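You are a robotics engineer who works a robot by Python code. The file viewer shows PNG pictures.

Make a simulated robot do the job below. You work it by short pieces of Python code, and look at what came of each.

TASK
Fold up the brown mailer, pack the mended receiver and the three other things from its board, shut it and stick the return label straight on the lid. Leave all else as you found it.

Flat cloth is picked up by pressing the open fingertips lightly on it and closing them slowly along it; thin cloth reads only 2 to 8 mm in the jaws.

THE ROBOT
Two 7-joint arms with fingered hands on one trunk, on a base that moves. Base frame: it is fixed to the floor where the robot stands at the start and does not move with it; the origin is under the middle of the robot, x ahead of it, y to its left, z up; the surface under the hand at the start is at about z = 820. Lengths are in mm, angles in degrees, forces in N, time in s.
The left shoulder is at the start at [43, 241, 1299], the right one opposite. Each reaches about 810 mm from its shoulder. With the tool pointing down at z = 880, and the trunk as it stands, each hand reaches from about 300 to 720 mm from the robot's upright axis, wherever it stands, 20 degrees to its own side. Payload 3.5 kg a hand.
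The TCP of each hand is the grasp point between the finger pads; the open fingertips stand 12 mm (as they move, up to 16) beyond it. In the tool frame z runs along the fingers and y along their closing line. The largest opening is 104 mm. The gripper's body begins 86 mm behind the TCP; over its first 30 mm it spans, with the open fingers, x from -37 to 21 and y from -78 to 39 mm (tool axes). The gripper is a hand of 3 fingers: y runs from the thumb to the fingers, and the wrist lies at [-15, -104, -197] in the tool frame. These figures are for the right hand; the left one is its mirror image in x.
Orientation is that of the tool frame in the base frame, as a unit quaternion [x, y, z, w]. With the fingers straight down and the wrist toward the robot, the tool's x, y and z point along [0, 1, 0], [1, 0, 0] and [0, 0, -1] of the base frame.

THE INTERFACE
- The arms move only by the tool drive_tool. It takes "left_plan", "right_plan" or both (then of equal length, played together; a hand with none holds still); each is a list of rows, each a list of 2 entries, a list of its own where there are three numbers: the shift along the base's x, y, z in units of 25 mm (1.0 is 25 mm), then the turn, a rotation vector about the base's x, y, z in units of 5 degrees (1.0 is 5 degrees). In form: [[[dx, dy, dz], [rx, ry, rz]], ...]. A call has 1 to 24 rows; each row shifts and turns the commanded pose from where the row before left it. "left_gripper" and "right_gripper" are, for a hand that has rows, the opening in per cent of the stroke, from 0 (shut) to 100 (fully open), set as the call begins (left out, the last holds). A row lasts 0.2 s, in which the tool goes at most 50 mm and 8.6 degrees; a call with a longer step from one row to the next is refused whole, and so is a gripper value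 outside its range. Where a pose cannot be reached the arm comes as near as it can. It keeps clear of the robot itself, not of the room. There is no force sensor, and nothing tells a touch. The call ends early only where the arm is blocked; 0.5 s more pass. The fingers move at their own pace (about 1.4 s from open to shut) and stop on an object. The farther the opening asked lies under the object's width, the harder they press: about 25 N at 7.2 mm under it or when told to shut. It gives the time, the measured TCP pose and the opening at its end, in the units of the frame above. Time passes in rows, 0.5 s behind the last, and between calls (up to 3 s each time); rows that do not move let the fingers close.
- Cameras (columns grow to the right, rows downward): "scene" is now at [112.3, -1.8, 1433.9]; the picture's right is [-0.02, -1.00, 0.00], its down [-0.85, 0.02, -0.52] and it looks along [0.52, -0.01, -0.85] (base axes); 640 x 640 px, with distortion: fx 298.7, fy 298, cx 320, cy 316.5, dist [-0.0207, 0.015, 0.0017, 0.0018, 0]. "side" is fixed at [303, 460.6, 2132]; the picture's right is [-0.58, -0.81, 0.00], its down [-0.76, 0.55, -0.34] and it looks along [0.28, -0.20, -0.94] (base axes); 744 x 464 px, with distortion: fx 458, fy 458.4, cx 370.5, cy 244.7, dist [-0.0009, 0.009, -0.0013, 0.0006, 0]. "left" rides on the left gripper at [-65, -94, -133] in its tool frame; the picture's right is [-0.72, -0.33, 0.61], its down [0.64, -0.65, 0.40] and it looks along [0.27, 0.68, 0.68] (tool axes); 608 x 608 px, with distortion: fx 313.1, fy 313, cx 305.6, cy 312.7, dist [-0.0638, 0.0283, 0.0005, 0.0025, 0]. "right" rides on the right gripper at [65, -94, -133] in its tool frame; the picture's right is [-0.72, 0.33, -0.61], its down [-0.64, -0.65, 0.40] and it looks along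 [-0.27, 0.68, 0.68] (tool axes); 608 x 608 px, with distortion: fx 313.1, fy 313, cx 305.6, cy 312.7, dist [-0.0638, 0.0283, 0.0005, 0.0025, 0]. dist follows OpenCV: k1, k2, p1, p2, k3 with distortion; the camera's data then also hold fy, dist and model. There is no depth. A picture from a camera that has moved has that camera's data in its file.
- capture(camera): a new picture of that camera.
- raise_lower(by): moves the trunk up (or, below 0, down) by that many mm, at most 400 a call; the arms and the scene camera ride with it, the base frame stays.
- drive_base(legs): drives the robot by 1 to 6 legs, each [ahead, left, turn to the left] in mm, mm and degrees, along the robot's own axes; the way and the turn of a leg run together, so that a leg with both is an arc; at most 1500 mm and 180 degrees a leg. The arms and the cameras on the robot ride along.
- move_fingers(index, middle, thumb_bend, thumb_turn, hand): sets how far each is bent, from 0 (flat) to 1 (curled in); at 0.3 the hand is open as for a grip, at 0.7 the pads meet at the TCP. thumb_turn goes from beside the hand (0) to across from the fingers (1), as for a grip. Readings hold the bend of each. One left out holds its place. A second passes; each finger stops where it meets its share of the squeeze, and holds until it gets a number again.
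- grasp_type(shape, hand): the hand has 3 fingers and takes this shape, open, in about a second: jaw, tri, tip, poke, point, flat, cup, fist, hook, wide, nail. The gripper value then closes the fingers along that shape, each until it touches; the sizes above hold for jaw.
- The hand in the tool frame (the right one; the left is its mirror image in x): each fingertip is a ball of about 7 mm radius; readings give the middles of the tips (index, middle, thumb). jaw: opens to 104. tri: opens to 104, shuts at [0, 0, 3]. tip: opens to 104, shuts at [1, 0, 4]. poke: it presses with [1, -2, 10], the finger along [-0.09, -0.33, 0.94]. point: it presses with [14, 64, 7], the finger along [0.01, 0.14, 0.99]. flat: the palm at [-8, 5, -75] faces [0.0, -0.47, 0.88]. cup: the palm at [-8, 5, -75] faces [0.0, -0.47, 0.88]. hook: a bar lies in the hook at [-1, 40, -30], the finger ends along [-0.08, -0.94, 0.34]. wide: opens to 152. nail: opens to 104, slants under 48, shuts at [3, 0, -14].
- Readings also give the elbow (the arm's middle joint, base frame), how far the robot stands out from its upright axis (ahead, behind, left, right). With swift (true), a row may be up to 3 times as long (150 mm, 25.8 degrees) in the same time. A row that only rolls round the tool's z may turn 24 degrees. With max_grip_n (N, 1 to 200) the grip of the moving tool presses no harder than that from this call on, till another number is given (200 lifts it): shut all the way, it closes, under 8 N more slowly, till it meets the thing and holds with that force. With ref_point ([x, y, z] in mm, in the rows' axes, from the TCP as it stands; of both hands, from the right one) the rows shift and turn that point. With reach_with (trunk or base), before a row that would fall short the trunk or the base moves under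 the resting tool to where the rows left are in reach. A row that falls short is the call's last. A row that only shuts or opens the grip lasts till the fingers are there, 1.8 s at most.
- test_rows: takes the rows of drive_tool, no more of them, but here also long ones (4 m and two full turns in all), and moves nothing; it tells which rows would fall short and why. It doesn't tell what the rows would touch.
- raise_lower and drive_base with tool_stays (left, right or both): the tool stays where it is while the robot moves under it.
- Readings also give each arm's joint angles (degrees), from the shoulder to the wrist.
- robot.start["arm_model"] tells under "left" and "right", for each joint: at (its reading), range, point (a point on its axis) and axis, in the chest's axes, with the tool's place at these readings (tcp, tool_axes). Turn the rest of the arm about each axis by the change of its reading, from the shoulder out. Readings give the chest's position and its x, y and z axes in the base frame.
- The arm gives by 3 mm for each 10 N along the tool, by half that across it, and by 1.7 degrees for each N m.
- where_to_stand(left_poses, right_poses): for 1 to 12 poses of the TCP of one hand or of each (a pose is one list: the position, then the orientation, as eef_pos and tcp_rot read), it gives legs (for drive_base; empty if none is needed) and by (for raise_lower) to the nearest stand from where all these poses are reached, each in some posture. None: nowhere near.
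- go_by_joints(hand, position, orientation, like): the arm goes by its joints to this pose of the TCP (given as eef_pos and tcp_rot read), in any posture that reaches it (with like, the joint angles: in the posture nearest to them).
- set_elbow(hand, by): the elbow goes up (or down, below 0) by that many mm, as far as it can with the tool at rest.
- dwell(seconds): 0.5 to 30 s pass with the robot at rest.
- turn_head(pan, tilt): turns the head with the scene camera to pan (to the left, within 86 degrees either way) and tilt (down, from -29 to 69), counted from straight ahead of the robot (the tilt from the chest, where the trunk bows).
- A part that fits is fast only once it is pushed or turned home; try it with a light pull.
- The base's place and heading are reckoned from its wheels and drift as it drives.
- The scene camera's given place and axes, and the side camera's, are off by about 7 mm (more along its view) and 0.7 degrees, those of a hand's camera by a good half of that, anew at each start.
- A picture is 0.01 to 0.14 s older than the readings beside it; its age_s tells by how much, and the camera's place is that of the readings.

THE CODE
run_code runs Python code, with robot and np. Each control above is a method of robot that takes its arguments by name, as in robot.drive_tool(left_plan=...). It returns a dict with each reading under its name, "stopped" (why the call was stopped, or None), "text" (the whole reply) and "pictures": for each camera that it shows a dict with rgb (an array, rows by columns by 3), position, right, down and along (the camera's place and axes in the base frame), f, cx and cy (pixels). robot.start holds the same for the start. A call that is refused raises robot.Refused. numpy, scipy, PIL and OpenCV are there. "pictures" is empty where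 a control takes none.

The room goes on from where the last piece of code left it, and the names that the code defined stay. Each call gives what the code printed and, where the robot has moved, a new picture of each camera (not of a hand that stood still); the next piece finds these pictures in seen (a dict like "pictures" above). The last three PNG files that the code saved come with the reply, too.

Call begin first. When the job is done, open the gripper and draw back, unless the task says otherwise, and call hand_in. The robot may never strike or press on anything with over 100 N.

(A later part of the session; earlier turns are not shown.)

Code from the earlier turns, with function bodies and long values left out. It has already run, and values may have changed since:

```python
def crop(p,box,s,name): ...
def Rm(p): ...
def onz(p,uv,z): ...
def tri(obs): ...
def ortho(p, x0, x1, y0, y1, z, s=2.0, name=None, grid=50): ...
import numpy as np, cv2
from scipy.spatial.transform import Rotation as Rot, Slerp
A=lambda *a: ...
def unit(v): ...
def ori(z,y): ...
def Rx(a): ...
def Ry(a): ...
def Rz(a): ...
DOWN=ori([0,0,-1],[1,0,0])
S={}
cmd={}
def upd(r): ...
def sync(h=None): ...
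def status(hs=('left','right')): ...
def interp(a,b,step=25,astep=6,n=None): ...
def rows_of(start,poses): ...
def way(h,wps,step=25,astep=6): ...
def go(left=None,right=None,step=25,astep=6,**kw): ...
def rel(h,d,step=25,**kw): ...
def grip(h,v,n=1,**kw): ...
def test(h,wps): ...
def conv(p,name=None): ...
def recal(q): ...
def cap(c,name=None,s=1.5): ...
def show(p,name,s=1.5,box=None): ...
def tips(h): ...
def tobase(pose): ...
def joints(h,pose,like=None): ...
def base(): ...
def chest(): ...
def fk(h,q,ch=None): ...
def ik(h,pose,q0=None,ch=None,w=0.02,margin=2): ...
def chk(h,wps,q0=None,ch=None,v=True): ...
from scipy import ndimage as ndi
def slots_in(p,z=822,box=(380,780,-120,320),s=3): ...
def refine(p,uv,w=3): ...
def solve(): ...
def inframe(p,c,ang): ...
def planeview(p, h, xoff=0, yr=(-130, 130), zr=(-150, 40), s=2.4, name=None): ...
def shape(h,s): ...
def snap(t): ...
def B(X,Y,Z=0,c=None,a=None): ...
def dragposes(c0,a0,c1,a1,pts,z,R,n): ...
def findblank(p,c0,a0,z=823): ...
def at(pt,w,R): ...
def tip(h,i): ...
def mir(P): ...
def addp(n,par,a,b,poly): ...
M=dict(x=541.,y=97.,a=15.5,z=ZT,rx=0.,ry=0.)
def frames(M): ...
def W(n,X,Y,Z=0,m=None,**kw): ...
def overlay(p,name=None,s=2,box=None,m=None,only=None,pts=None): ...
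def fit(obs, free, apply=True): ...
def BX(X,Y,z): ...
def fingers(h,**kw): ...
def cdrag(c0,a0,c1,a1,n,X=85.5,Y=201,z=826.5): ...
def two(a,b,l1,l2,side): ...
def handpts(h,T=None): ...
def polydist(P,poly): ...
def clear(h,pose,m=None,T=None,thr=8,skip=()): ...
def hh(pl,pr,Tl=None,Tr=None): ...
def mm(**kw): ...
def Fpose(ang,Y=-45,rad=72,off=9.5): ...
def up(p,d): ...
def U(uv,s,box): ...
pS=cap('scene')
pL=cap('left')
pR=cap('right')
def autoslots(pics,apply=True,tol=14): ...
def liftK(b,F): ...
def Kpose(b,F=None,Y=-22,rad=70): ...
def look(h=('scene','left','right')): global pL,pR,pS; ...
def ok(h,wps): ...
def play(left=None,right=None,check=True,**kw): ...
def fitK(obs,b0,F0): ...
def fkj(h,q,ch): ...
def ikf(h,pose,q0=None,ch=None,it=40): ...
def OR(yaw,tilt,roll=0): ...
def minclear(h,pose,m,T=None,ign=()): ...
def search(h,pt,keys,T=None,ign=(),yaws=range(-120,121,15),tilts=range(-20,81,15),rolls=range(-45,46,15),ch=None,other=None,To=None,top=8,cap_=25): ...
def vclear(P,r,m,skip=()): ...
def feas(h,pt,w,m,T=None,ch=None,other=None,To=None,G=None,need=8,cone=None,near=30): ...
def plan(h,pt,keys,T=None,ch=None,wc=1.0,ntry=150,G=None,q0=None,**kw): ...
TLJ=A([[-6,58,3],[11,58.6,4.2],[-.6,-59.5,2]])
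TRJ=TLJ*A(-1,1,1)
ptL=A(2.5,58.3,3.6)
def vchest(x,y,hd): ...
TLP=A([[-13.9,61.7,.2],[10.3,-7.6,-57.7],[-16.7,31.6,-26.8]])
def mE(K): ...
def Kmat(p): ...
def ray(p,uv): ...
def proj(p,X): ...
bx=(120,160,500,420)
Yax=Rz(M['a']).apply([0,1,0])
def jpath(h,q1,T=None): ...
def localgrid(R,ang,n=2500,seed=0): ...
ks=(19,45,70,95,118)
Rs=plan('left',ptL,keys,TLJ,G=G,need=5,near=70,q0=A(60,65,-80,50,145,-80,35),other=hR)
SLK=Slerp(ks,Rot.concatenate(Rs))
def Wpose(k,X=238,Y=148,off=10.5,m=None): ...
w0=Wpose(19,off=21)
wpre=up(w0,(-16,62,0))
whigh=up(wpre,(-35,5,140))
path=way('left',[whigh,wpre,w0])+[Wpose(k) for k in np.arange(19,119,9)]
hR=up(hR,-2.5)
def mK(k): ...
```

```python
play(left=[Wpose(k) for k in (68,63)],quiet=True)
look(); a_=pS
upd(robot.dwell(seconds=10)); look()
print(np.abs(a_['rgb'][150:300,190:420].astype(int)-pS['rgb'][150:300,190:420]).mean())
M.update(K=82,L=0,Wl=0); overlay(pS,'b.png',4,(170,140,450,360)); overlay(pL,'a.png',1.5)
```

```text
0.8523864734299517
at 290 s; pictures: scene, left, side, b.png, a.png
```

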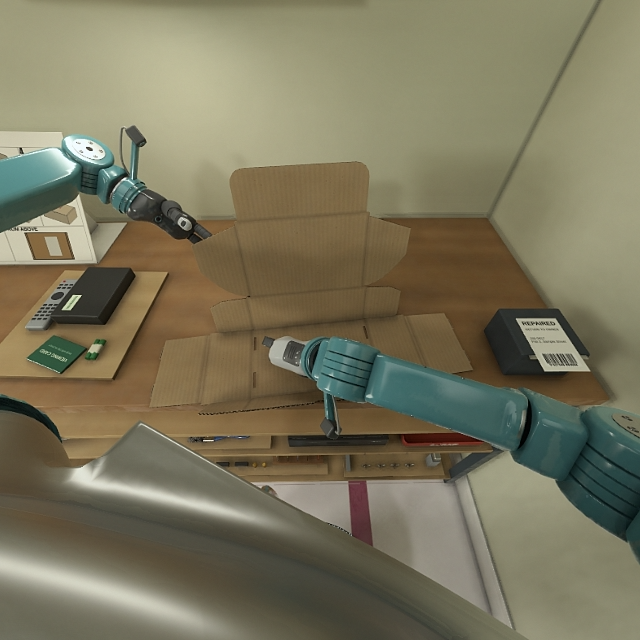

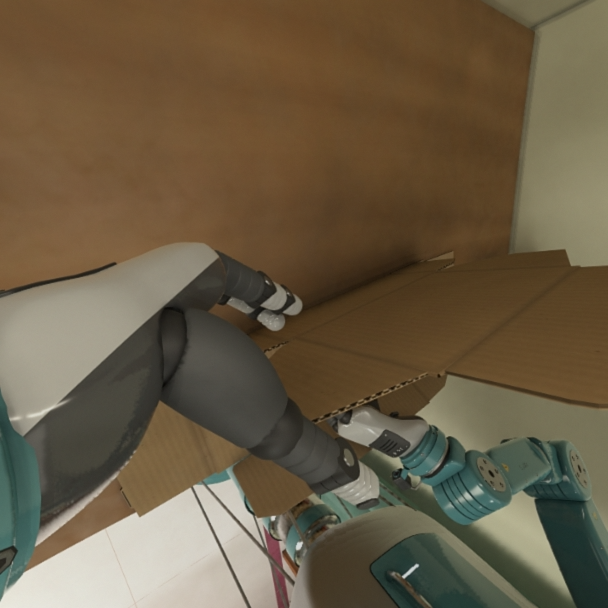

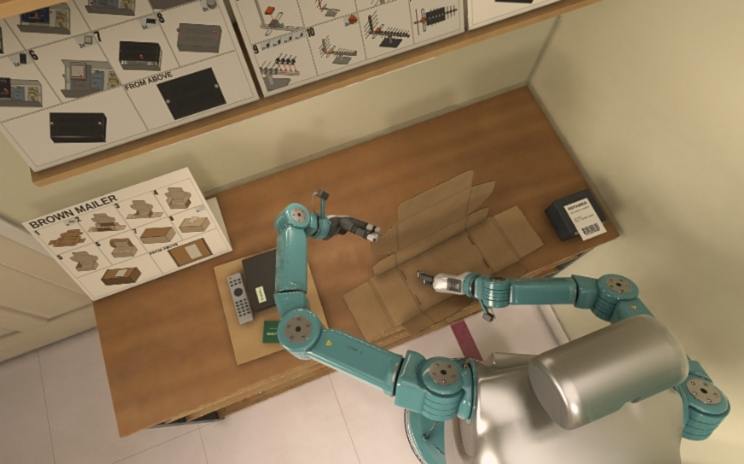

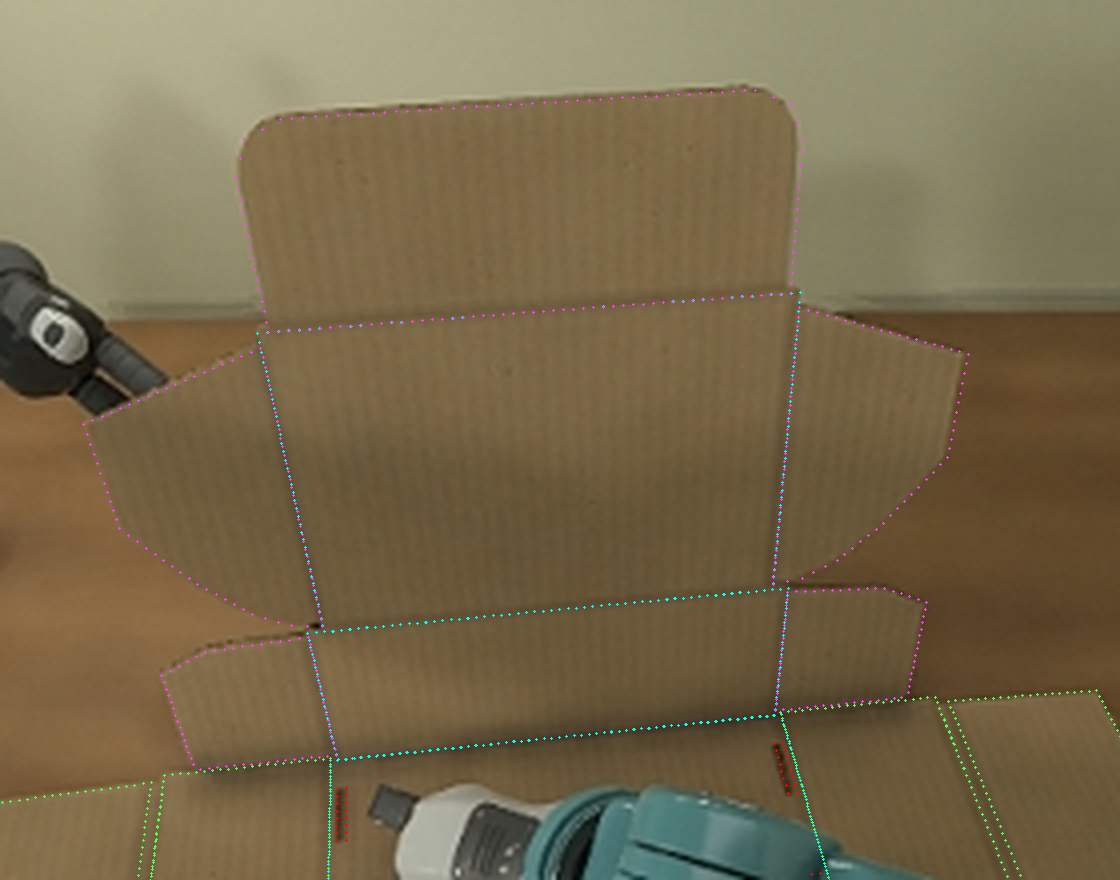

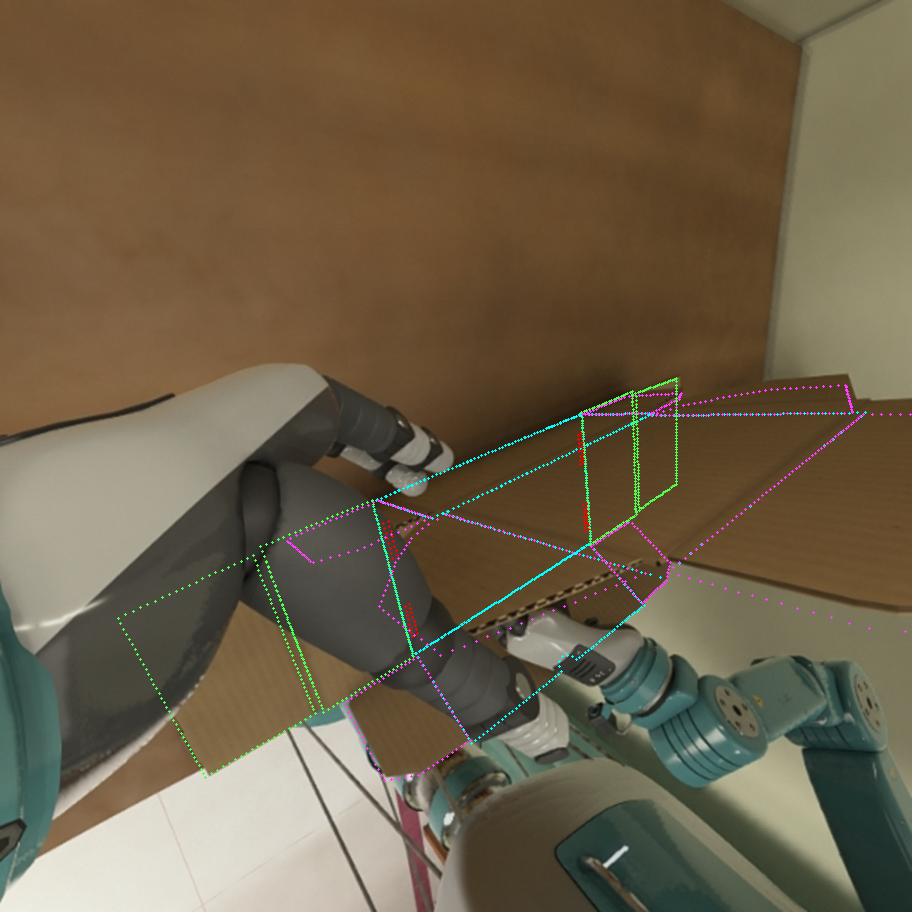

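```python
def mK2(k): return mm(K=k,L=np.interp(k,[81,116],[0,6]),Wl=np.interp(k,[81,116],[0,5]))
def Wp2(k): return Wpose(k,X=212,Y=130,m=mK2(k))
for k in (100,127): print(clear('left',Wp2(k),mK2(k),thr=12),clear('right',S['right'],mK2(k),thr=15,skip=('base',)),hh(Wp2(k),S['right']))
go(left=Wpose(70,X=212,Y=130,m=mK2(70)),step=12,quiet=True)
play(left=[Wp2(k) for k in np.arange(75,128,4)]+[Wp2(127)]*5); status(['right'])
look(); overlay(pL,'c.png',1.5,m=mK2(127))
play(left=[Wp2(k) for k in np.arange(122,71,-5)])
look(); overlay(pS,'b.png',4,(170,140,450,360),m=mm(K=89))
```

```text
{'L:index': 10, 'Wl:index': 6, 'Wl:middle': 0} {'table:index': 4, 'table:middle': 14, 'table:thumb': 6} (90, 'middle', 'middleP')
{'L:index': 10, 'Wl:index': 6, 'Wl:middle': -1} {'K:middleP': 14, 'K:middle': 14, 'L:middleP': 12, 'L:middle': 14, 'L:palm': 9, 'L:flange': 1, 'L:wrist': 10, 'T:flange': 1, 'T:wrist': -13, 'table:index': 4, 'table:middle': 14, 'table:thumb': 6} (50, 'index', 'middleP')
left p [418.5 346.3 981.5] z [-0.9  -0.42 -0.15] y [ 0.36 -0.5  -0.79] err [1.1 1.2 2.4] [-0.  -0.   0.3] w 102.8 jaw q [54, 83, -63, 97, 138, -80, 30] elb [ 328.  638. 1162.]
right p [432.1 211.2 836.6] z [ 0.47 -0.15 -0.87] y [0.37 0.93 0.04] err [-0.4  0.9  8.1] [ 0.  -0.3  0.2] w 90.8 jaw q [64, -2, -93, 92, 24, -52, 4] elb [ 196. -114. 1026.]
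left p [539.9 349.4 999.1] z [-0.69 -0.71 -0.1 ] y [ 0.42 -0.29 -0.86] err [-1.4 -0.7  2.2] [-0.1  0.1  0.2] w 103.9 jaw q [63, 74, -63, 73, 137, -85, 44] elb [ 360.  606. 1147.]
at 301 s; pictures: scene, left, side, c.png, b.png
```

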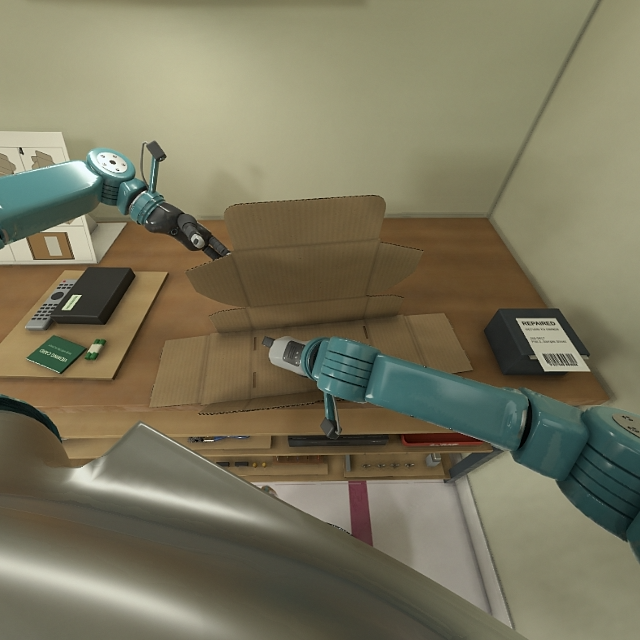

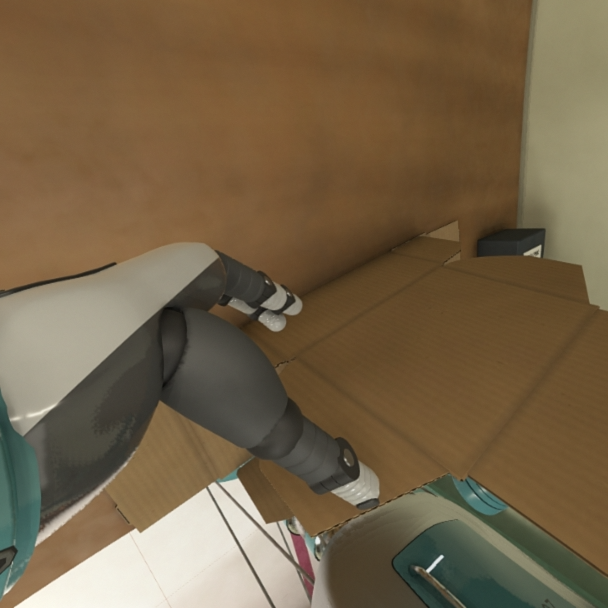

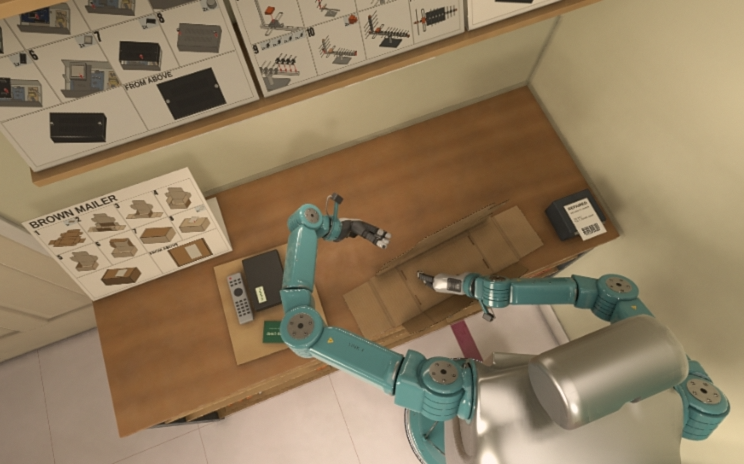

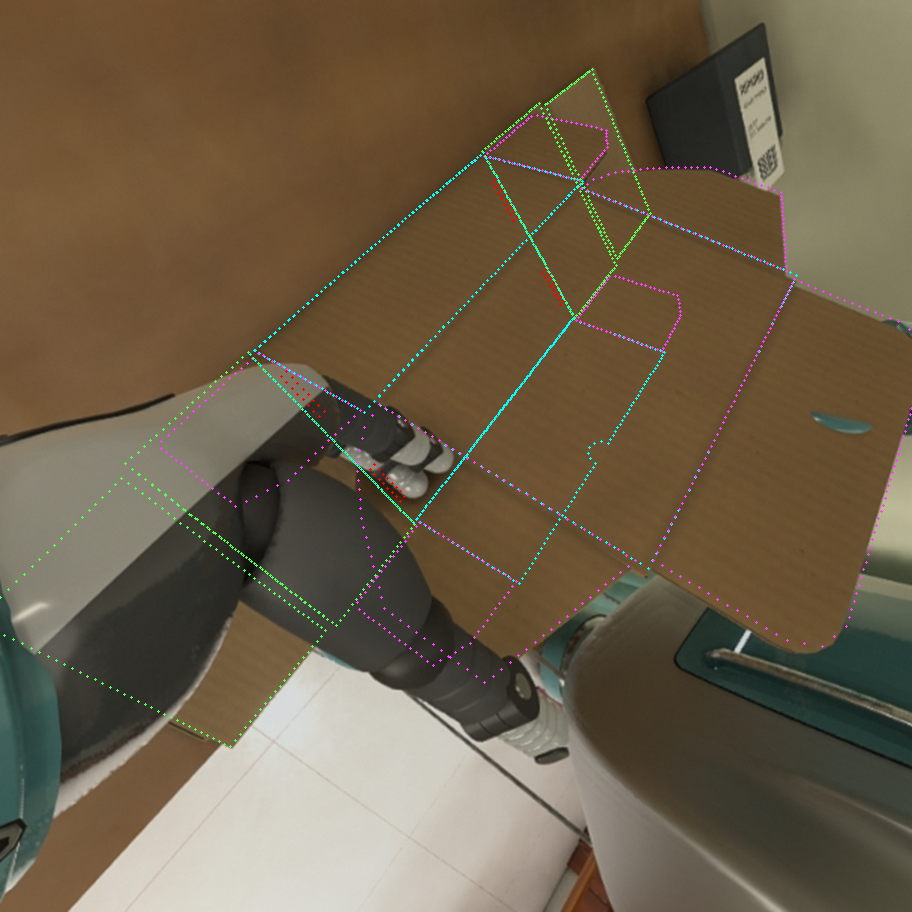

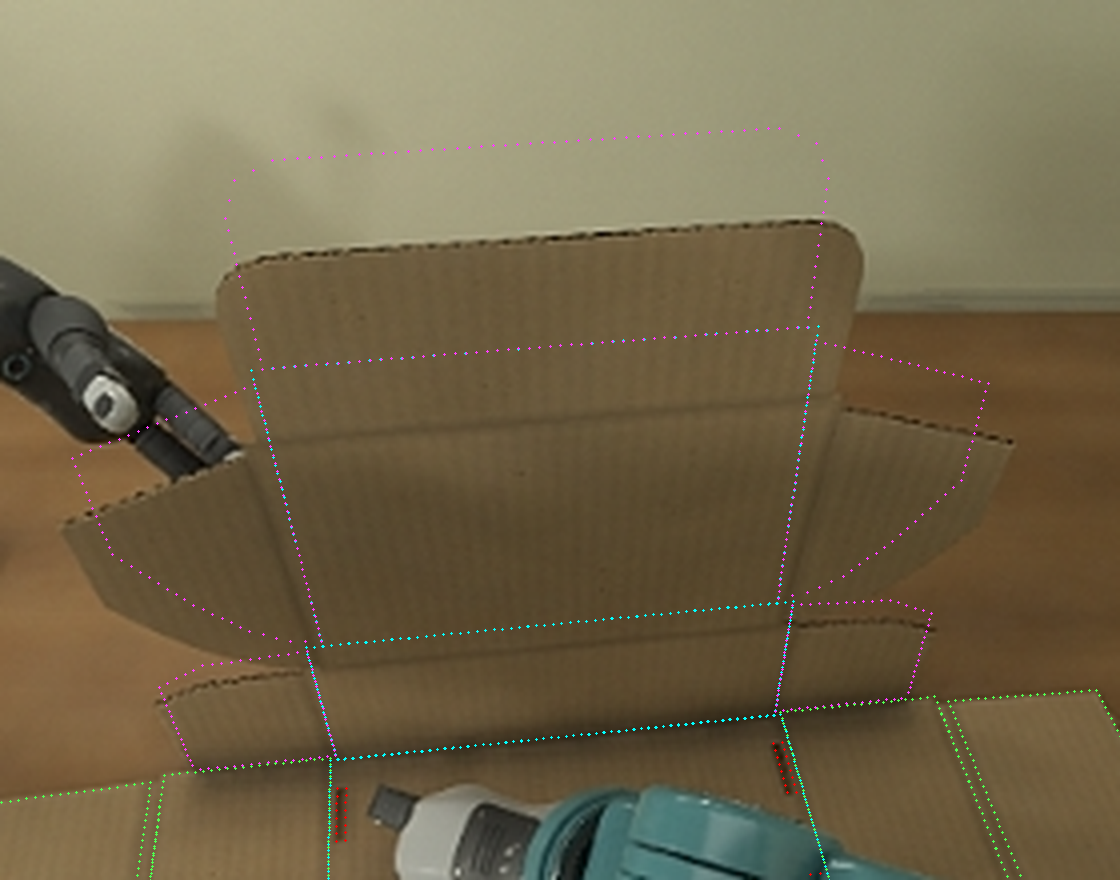

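```python
bx4=(170,140,450,360)
fit([(pS,'Wr',(286,-190),U((1013,441),4,bx4)),(pS,'Wl',(286,190),U((64,524),4,bx4)),(pS,'eKr',(148,-194),U((936,628),4,bx4)),(pS,'eKl',(148,194),U((157,704),4,bx4)),(pS,'L',(319.5,-111.5),U((842,395),4,bx4))],['K','L'])
K0=M['K']
def mK3(k): return mm(K=k,L=np.interp(k,[K0-26,K0],[-7,0]),Wl=np.interp(k,[K0-26,K0],[-5,0]))
RF=Rz(M['a'])*ori((0.38,-0.85,-0.35),(0.9,0.42,0))
def Wp3(k,off=10): 
    m=mK3(k); return at(ptL,W('Wl',218,128,off,m=m),Rot.from_rotvec(-Yax*(k-K0)*0.5,degrees=True)*RF)
out1=up(cmd['left'],(-5,95,10)); pre=Wp3(K0,25); out2=up(pre,(-25,100,10))
path=way('left',[out1,out2,up(pre,(-15,0,0)),pre])
print([minclear('left',p,M) for p in path[::2]], min(hh(p,S['right']) for p in path))
for k in (K0,80,62): print(clear('left',Wp3(k),mK3(k),thr=12),hh(Wp3(k),S['right']))
print(ok('left',path+[Wp3(k) for k in (K0,80,62)])); chk('left',[out1,out2,pre,Wp3(62)]);
```

```text
{'K': 97.3, 'L': 2.8} res [[0.8, -0.3], [-1.1, -0.6], [0.3, -0.0], [0.0, -0.0], [0.6, 0.1]]
[(40, ''), (40, ''), (40, ''), (40, ''), (40, ''), (40, ''), (33, 'Wl:index'), (27, 'Wl:index'), (33, 'Wl:index'), (27, 'Wl:index'), (24, 'Wl:index'), (26, 'Wl:index')] (28, 'thumb', 'palm')
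{'L:index': 8, 'Wl:index': -1, 'Wl:middle': 3} (29, 'thumb', 'palm')
{'L:index': 9, 'Wl:index': 1, 'Wl:middle': 1} (49, 'thumb', 'palm')
{'L:index': 10, 'Wl:index': 2, 'Wl:middle': 0} (78, 'thumb', 'palm')
left hand would fall short: row 14, 15, 16, 17, 18, 19, 20, 21, 22, 23, 24 (row 14: joint 4 at its end (1 is at the shoulder); short by 12.0 mm and 6.0 degrees; another posture of the arm reaches the last pose; with reach_with the robot looks for a place from which the rows are in reach)
False
left [ 536.  445. 1007.] ep 0 er 0 [62, 78, -63, 61, 138, -97, 33] elb [ 345.  624. 1158.] wr [ 621.  625. 1110.]
left [394. 390. 971.] ep 20 er 5 [73, 111, -145, 142, 96, 62, 34] elb [ 190.  692. 1213.] wr [212. 517. 996.]
left [419. 290. 961.] ep 27 er 6 [56, 75, -124, 142, 119, 89, 16] elb [ 332.  623. 1117.] wr [239. 405. 968.]
left [528. 305. 966.] ep 0 er 0 [-30, 118, -11, 142, 162, 57, 37] elb [ 362.  591. 1290.] wr [ 364.  415. 1072.]
at 303 s; pictures: scene, side
```

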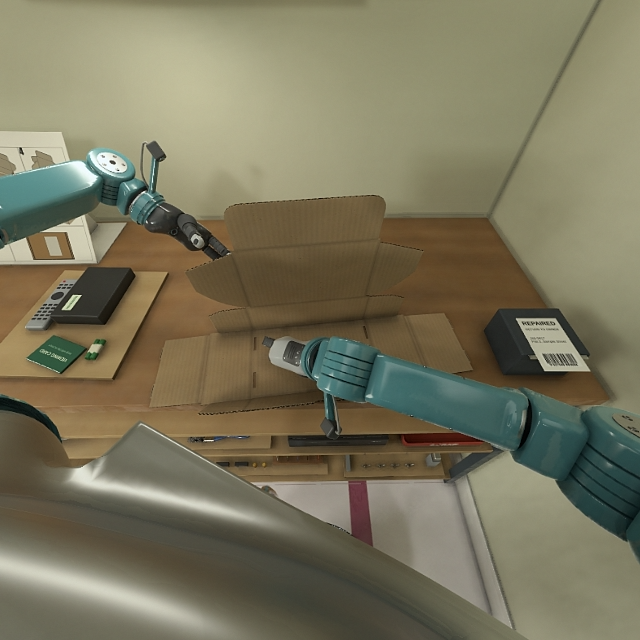

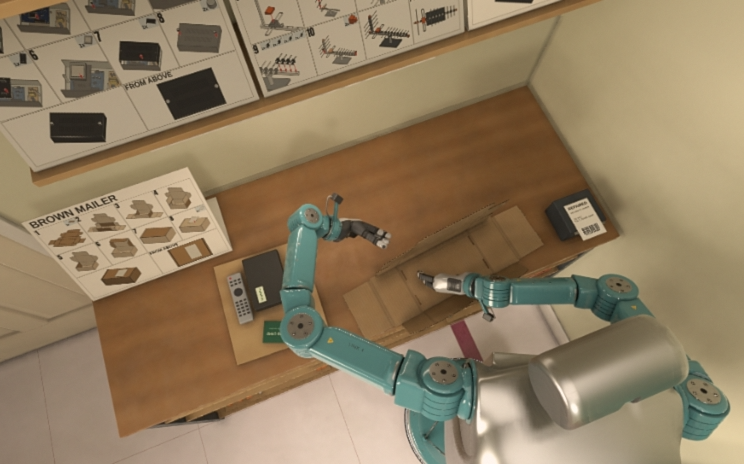

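```python
go(left=[out1,(A(520,480,1030),Rz(-60)*Ry(-20)*DOWN)],astep=7)
go(right=up(hR,12),step=4,quiet=True); go(right=[up(hR,(-5,0,80)),(A(385,120,975),Rz(50)*Rx(-10)*Ry(-5)*DOWN)])
r=upd(robot.drive_base(legs=[[-60,-30,0],[0,0,25],[-25,0,0]],tool_stays='both')); print(r['stopped'],base()); status(); sync()
upd(robot.turn_head(pan=0,tilt=46))
autoslots(look()); bx=(150,160,500,420); overlay(pS,'b.png',3,bx)
```

```text
left p [ 519.6  481.2 1031.7] z [ 0.17 -0.3  -0.94] y [ 0.47 -0.82  0.34] err [-0.4  1.2  1.7] [ 0.1 -0.2 -0.2] w 103.9 jaw q [81, 116, -83, 109, 147, -45, -69] elb [ 183.  692. 1231.]
right p [382.8 120.3 977.4] z [ 0.19 -0.05 -0.98] y [0.63 0.77 0.08] err [-2.2  0.3  2.4] [-0.1  0.1 -0. ] w 101.6 jaw q [72, 14, -72, 118, 50, -74, 17] elb [ 184. -203. 1075.]
None [-101.6159247  196.6475371    0.2      ]
left p [ 523.   474.9 1033.1] z [ 0.16 -0.3  -0.94] y [ 0.46 -0.82  0.34] err [ 3.  -5.1  3.1] [ 0.2  0.2 -0.8] w 103.9 jaw q [88, 50, -76, 63, 129, -59, -61] elb [ 179.  655. 1168.]
right p [380.9 116.1 977.2] z [ 0.19 -0.04 -0.98] y [0.63 0.77 0.09] err [-4.1 -3.9  2.2] [ 0.2 -0.4 -0.3] w 101.6 jaw q [68, 40, -62, 122, 50, -72, 21] elb [ 188. -212. 1086.]
few slots [(array([394.57557327, 292.79700002]), (-41.5, 116.6), 0.6), (array([395.99996981, 293.72509334]), (-41.5, 116.6), 1.0)]
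at 322 s; pictures: scene, right, left, side, b.png
```

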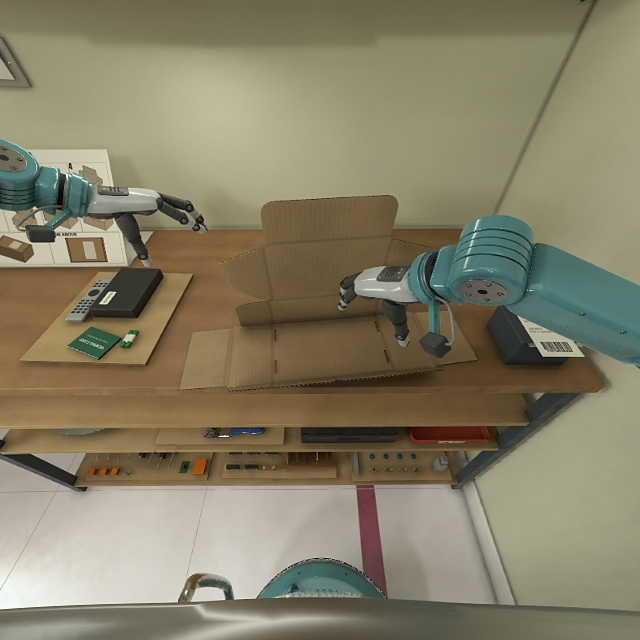

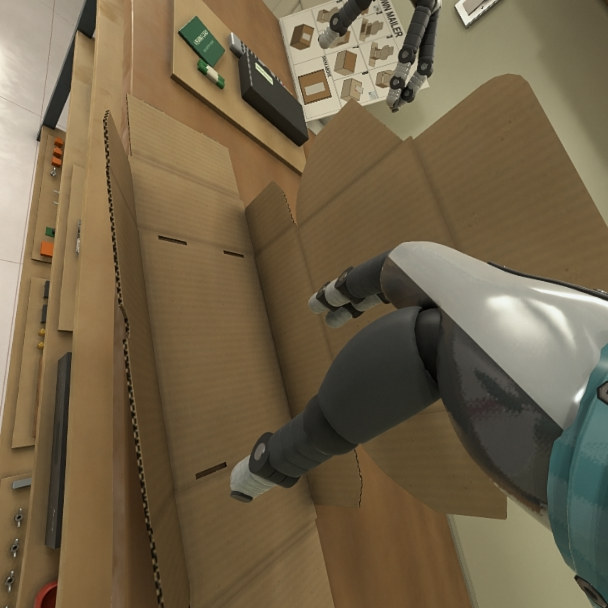

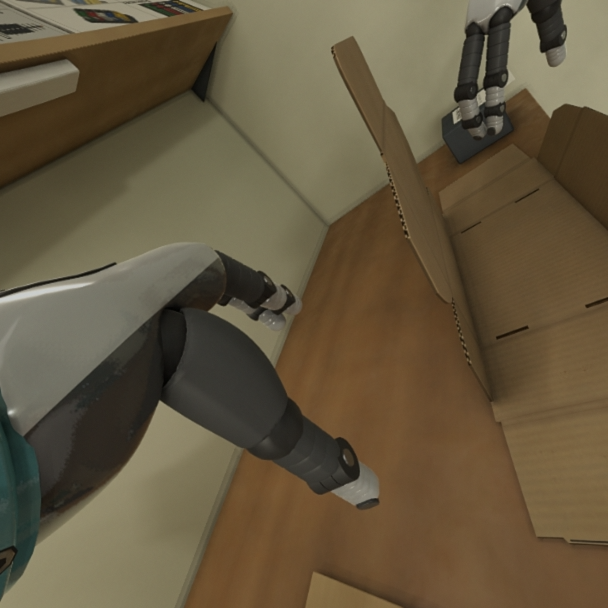

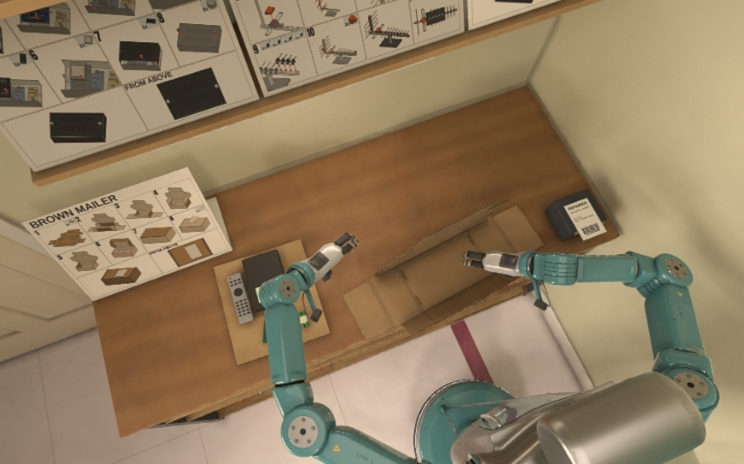

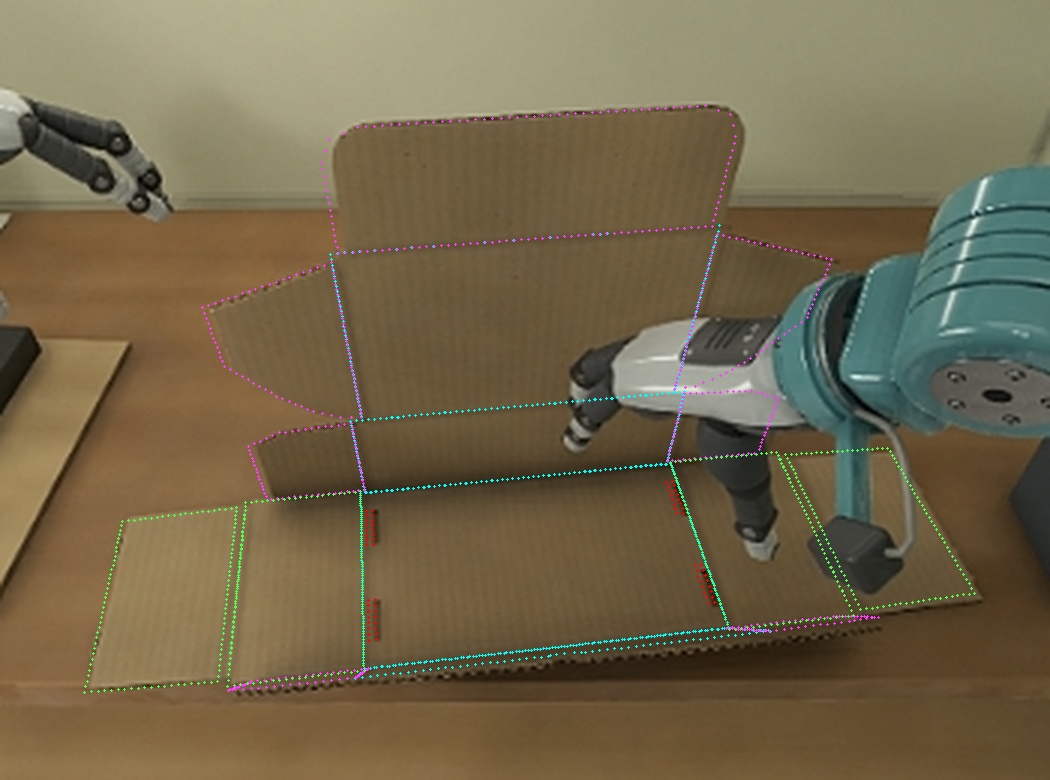

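```python
def slots_in(p,z=822,box=(380,780,-120,320),s=3):
    im=ortho(p,*box,z,s,None,0).astype(np.float32); g=im.mean(2)
    med=cv2.medianBlur(g.astype(np.uint8),41).astype(np.float32)
    d=(med-g)/np.maximum(med,1); out=[]
    for thr in (0.2,0.13,0.3):
        lab,n=ndi.label((d>thr)&(med>35))
        for i,sl in enumerate(ndi.find_objects(lab)):
            rr,cc=np.nonzero(lab[sl]==i+1)
            if len(rr)<300: continue
            pts=np.c_[box[1]-(rr+sl[0].start+.5)/s,box[3]-(cc+sl[1].start+.5)/s]
            c=pts.mean(0); w,v=np.linalg.eigh(np.cov(pts.T)); l=np.sqrt(12*w)
            if 29<l[1]<38 and 2.5<l[0]<8 and all(np.linalg.norm(c-o[0])>5 for o in out): out.append((c,l,v[:,1]))
    return out
autoslots([pS,pL,pR]); M['F']=53
shape('left','point')
hR=(BX(-22,-10,829.5),Rz(M['a']+65)*Rx(-22)*Ry(-2.5)*DOWN)
def mK3(k): return mm(K=k,L=np.interp(k,[K0-26,K0],[-7,2]))
RF=Rz(M['a'])*OR(-25,40)
def Wp3(k,off=9): return at(TLP[0],W('L',200,88,off,m=mK3(k)),RF)
print(clear('right',hR,thr=15))
for k,o in ((K0,30),(K0,9),(80,9),(60,9)): print(clear('left',Wp3(k,o),mK3(k),TLP,thr=20),hh(Wp3(k,o),hR,TLP))
ok('right',[up(hR,(-10,0,90)),hR]),ok('left',[(A(400,420,1000),RF),up(Wp3(K0,30),(-20,20,0)),Wp3(K0),Wp3(60)])
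```

```text
pose [450.3 182.6   6.5] n 10 res 1.7
point [[-15.0, 70.2, -2.8], [8.7, -6.9, -53.4], [-18.8, 42.0, -21.8]] [0.23, 0.98, 0.32, 0.51] 0.1
{'base:index': -3, 'base:middle': 2, 'base:thumb': -5, 'table:index': -1, 'table:middle': 5, 'table:thumb': -2}
{} (68, 'thumb', 'middleP')
{'L:index': 1, 'Wl:index': 16} (70, 'thumbP', 'middleP')
{'L:index': 1, 'Wl:index': 17} (80, 'thumbP', 'middleP')
{'L:index': 1, 'Wl:index': 17} (75, 'cam', 'palm')
at 323 s; pictures: scene, left, side
```

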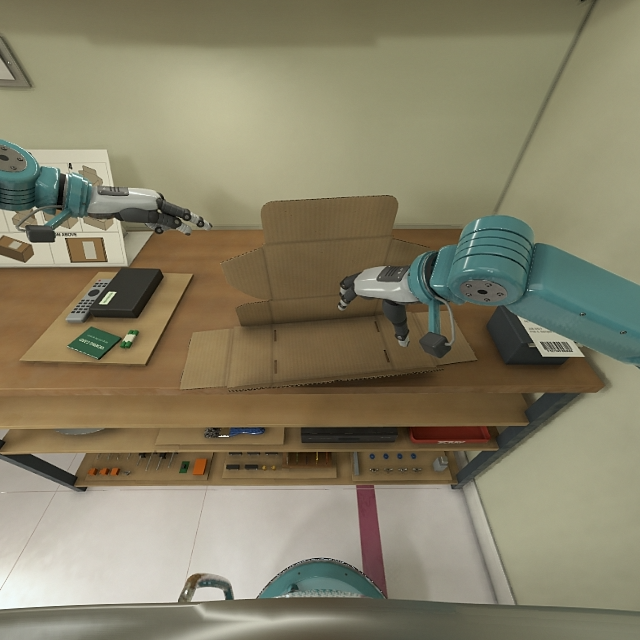

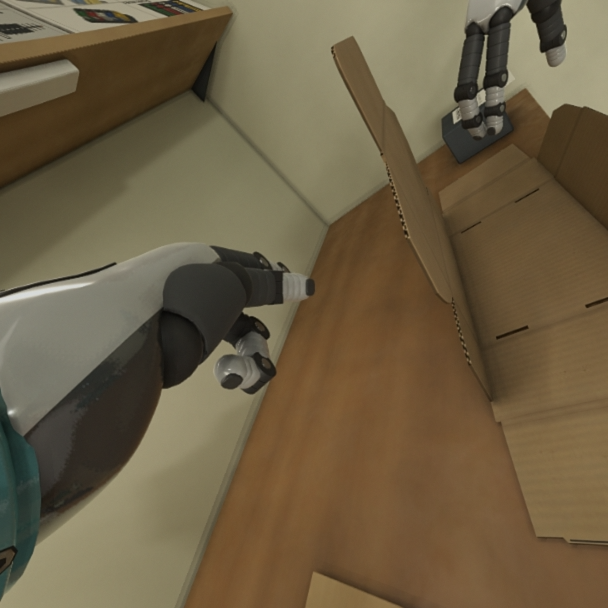

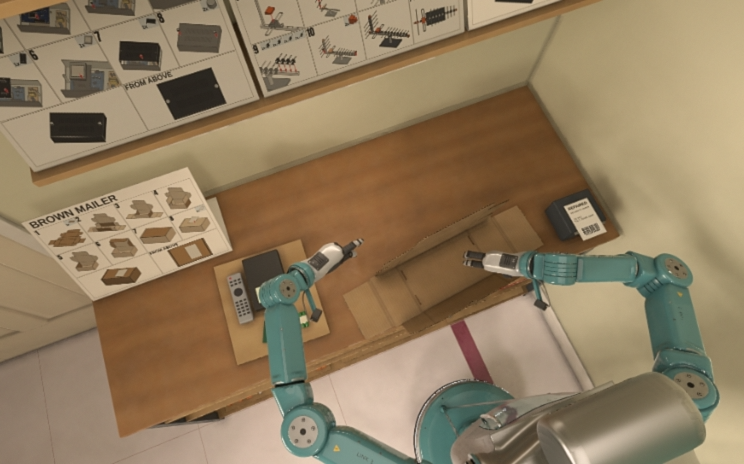

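```python
hR=(BX(-22,-10,830),Rz(M['a']+65)*Rx(-22)*Ry(-0.5)*DOWN)
go(right=[up(hR,(-10,0,90)),up(hR,12)],left=[(A(420,450,1020),Rz(-40)*Ry(-25)*DOWN),(A(380,380,980),RF)],rg=100,quiet=True); go(right=hR,step=4); print(tips('right').round(1),S['r']['left_fingertips'])
go(left=[up(Wp3(K0,30),(-20,20,0)),Wp3(K0,20)],quiet=True)
def pushK(k1):
    play(left=[Wp3(k) for k in np.linspace(K0,k1,8)]+[Wp3(k1)]*3+[Wp3(k) for k in np.linspace(k1,K0,6)]+[Wp3(K0,30)])
pushK(70)
look(); bx=(190,160,480,400); overlay(pS,'b.png',4,bx,m=mm(K=90,L=0))
```

```text
right p [429.1 171.8 833.9] z [ 0.36 -0.11 -0.93] y [0.32 0.95 0.01] err [-0.4  1.6  3.9] [ 0.2  0.  -0.2] w 101.6 jaw q [61, 27, -75, 96, 41, -50, -8] elb [ 201. -154. 1037.]
[[443.6 228.1 829.1]
 [459.6 225.3 834.9]
 [411.1 114.6 831.8]] [[-12.7, 62.3, -0.8], [8.8, -7.6, -56.7], [-17.9, 31.3, -27.8]]
left p [433.7 302.  897.3] z [ 0.61 -0.21 -0.77] y [ 0.73 -0.24  0.64] err [ 1.8  0.1 -0.2] [-0.2 -0.   0.1] w 0.1 point q [46, 44, -74, 116, -27, -50, 84] elb [ 119.  631. 1016.]
at 333 s; pictures: scene, right, left, side, b.png
```

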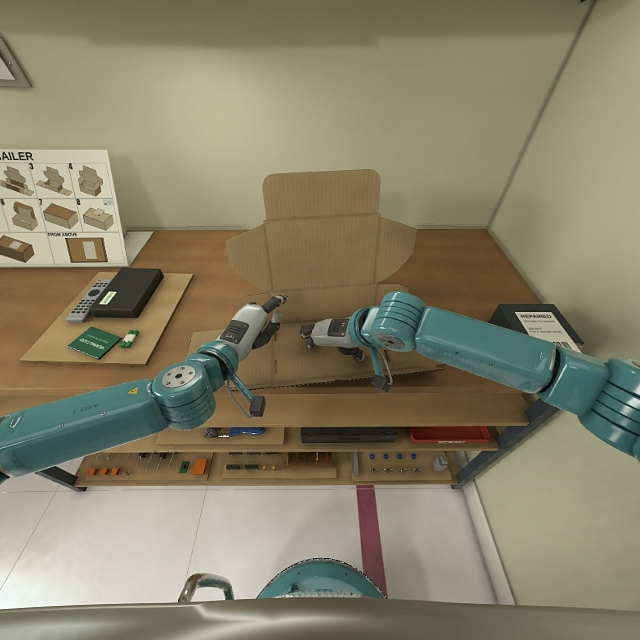

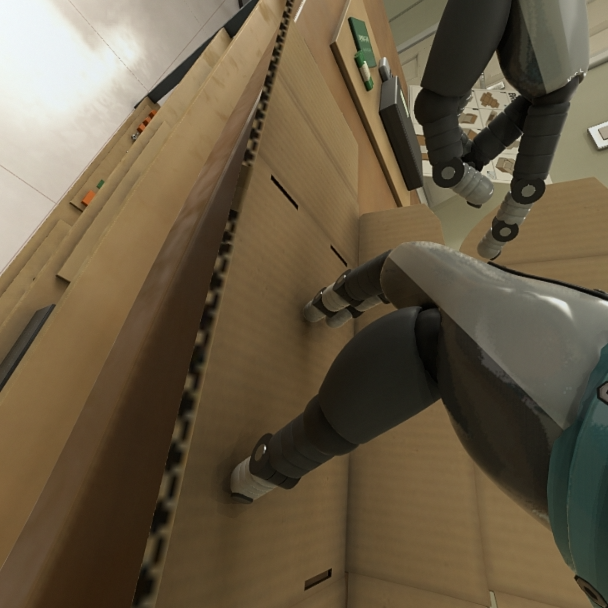

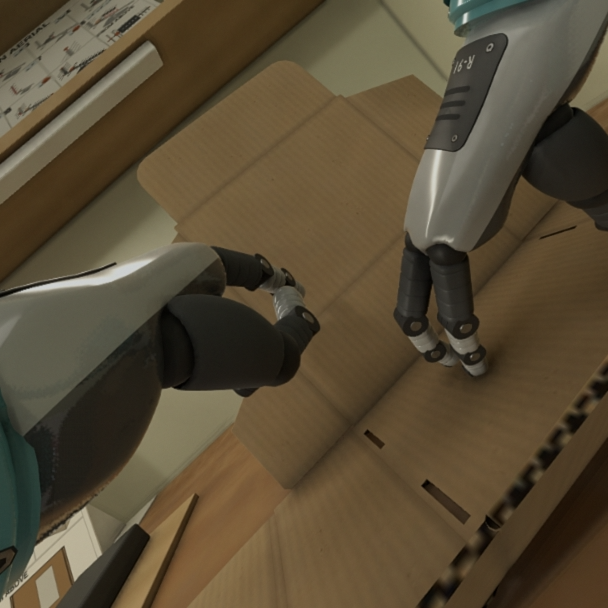

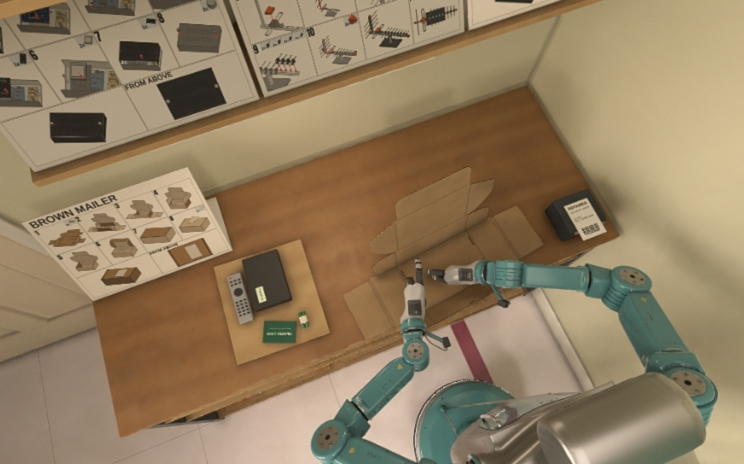

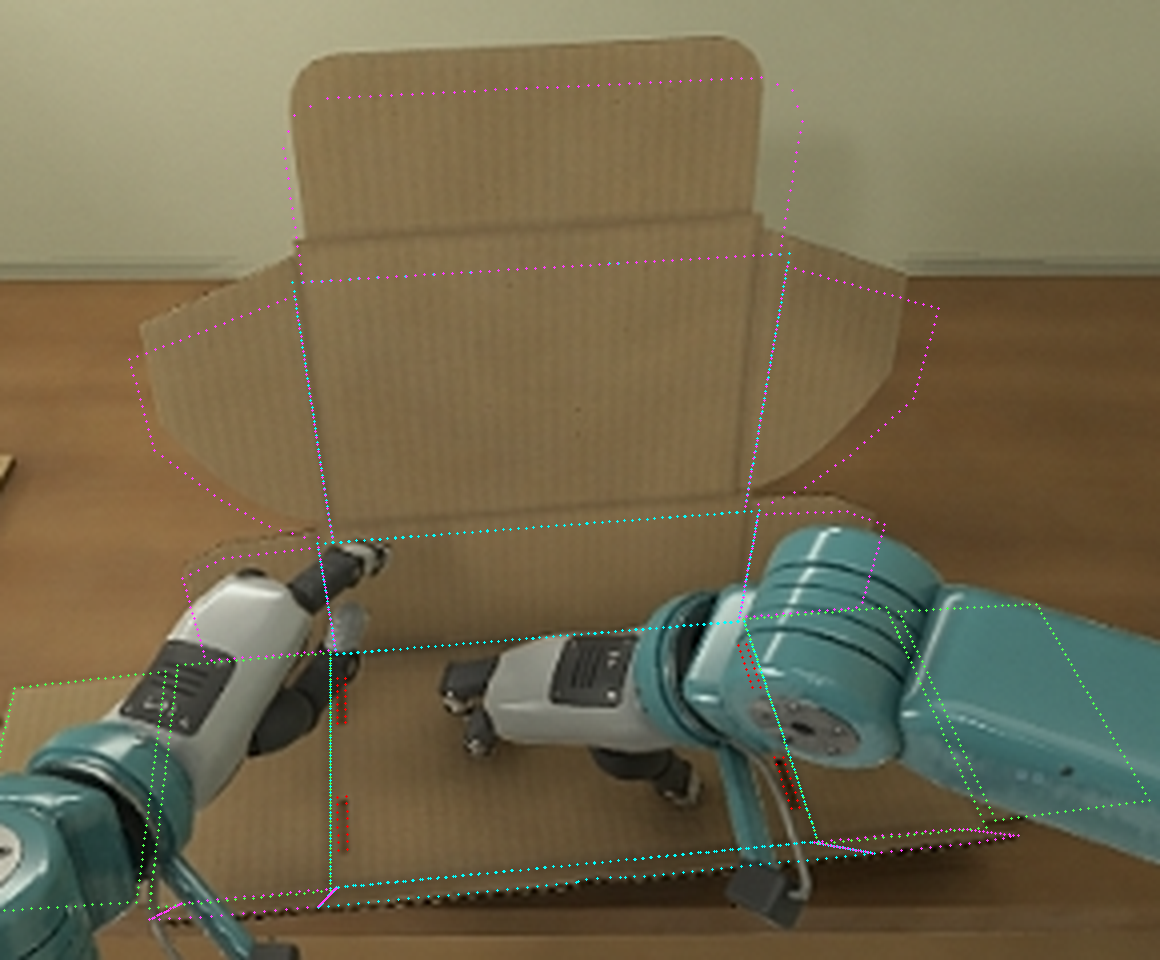

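```python
fit([(pS,'Wr',(286,-190),U((908,273),4,bx)),(pS,'Wl',(286,190),U((140,326),4,bx)),(pS,'eKl',(160,170),U((215,543),4,bx)),(pS,'L',(319.5,-111.5),U((762,213),4,bx)),(pS,'L',(165.5,-111.5),U((745,497),4,bx))],['K','L'])
hR2=(BX(24,-5,830),Rz(M['a']+86)*Rx(2)*Ry(-1)*DOWN)
print(clear('right',hR2,mm(F=128),thr=20),clear('right',hR2,mm(F=90),thr=20)); chk('right',hR2)
keys=[(W('F',-78.5-70,26,-9,F=f),mm(F=f)) for f in (50,90,128)]
search('left',TLP[0],keys,TLP,ign=('index',),other=hR2,To=TRJ,yaws=range(-75,16,15),tilts=range(10,71,15),rolls=(-20,0,20))
```

```text
{'K': 82.1, 'L': -5.1} res [[0.4, 0.4], [0.3, -1.2], [2.6, 0.7], [0.1, 0.4], [-1.4, 0.5]]
{'base:index': -4, 'base:middle': -3, 'base:thumb': -2, 'table:index': -1, 'table:middle': 0, 'table:thumb': 1} {'base:index': -4, 'base:middle': -3, 'base:thumb': -2, 'table:index': -1, 'table:middle': 0, 'table:thumb': 1}
right [475. 180. 830.] ep 0 er 0 [69, 1, -50, 34, 80, -74, -74] elb [ 243.  -25. 1068.] wr [ 501.   74. 1025.]
(0, 55, -20) (22, 'F:indexP') [22, 13, -74, 92, -76, -72, 117] elb [ 51. 479. 907.]
(0, 55, 20) (22, 'table:thumbP') [31, 18, -84, 98, -67, -80, 77] elb [ 88. 507. 926.]
(15, 55, -20) (22, 'table:thumbP') [23, 0, -73, 79, -78, -86, 116] elb [ 54. 412. 907.]
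(15, 55, 20) (22, 'F:indexP') [31, 5, -83, 87, -68, -95, 74] elb [ 90. 441. 919.]
(0, 55, 0) (20, 'table:thumbP') [26, 16, -78, 95, -72, -76, 97] elb [ 68. 495. 916.]
(15, 55, 0) (20, 'table:thumbP') [26, 3, -78, 83, -73, -90, 95] elb [ 69. 428. 911.]
(-15, 55, 0) (19, 'F:middleP') [28, 27, -78, 101, -73, -59, 103] elb [ 72. 552. 934.]
(15, 40, 0) (19, 'F:indexP') [30, 5, -77, 97, -55, -95, 84] elb [ 87. 438. 918.]
70 clear
at 333 s; pictures: none, as the robot has not moved
```

```python
def Fp(f,off=9,rad=70): return at(TLP[0],W('F',-78.5-rad,26,-off,F=f),Rz(M['a'])*OR(-20,np.interp(f,[50,128],[55,35])))
go(left=[up(cmd['left'],(-60,30,50))],quiet=True)
go(right=[up(hR,25),up(hR2,25),up(hR2,10)],step=10,quiet=True); go(right=hR2,step=4); print(tips('right').round(1))
pre=up(Fp(50),(-28,0,-6))
path=way('left',[up(pre,(-10,20,110)),up(pre,(-5,0,40)),pre]); print(min(minclear('left',p,M) for p in path))
play(left=path); go(left=Fp(50),step=8,quiet=True)
play(left=[Fp(f) for f in np.arange(54,127,4)]+[Fp(126)]*4); status(['right'])
look(); overlay(pR,'a.png',1.5,m=mm(F=126)); overlay(pS,'b.png',4,(190,240,480,440),m=mm(F=126))
```

```text
right p [474.9 181.6 833.6] z [-0.04  0.03 -1.  ] y [-0.04  1.    0.03] err [0.2 1.2 3.6] [0.5 0.  0.1] w 102.8 jaw q [74, 3, -66, 33, 96, -69, -74] elb [ 248.  -33. 1082.]
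[[465.9 240.  832.3]
 [483.3 241.3 831.9]
 [478.2 122.1 830.7]]
(21, 'F:index')
left hand would fall short: row 6, 7 (row 6: the arm would meet the robot's body; short by 14.0 mm and 1.0 degrees; another posture of the arm reaches the last pose; with reach_with the robot looks for a place from which the rows are in reach)
Traceback (most recent call last):
  File "code70", line 7, in <module>
    play(left=path); go(left=Fp(50),step=8,quiet=True)
    ~~~~^^^^^^^^^^^
  File "code45", line 12, in play
    if v is not None and (len(v)>1 and np.linalg.norm(A(v[-1][0])-cmd[h][0])>0 or len(v)>3) and not ok(h,list(v)): raise RuntimeError('would fall short')
                                                                                                                   ^^^^^^^^^^^^^^^^^^^^^^^^^^^^^^^^^^^^^^
RuntimeError: would fall short
at 338 s; pictures: scene, right, left, side
```

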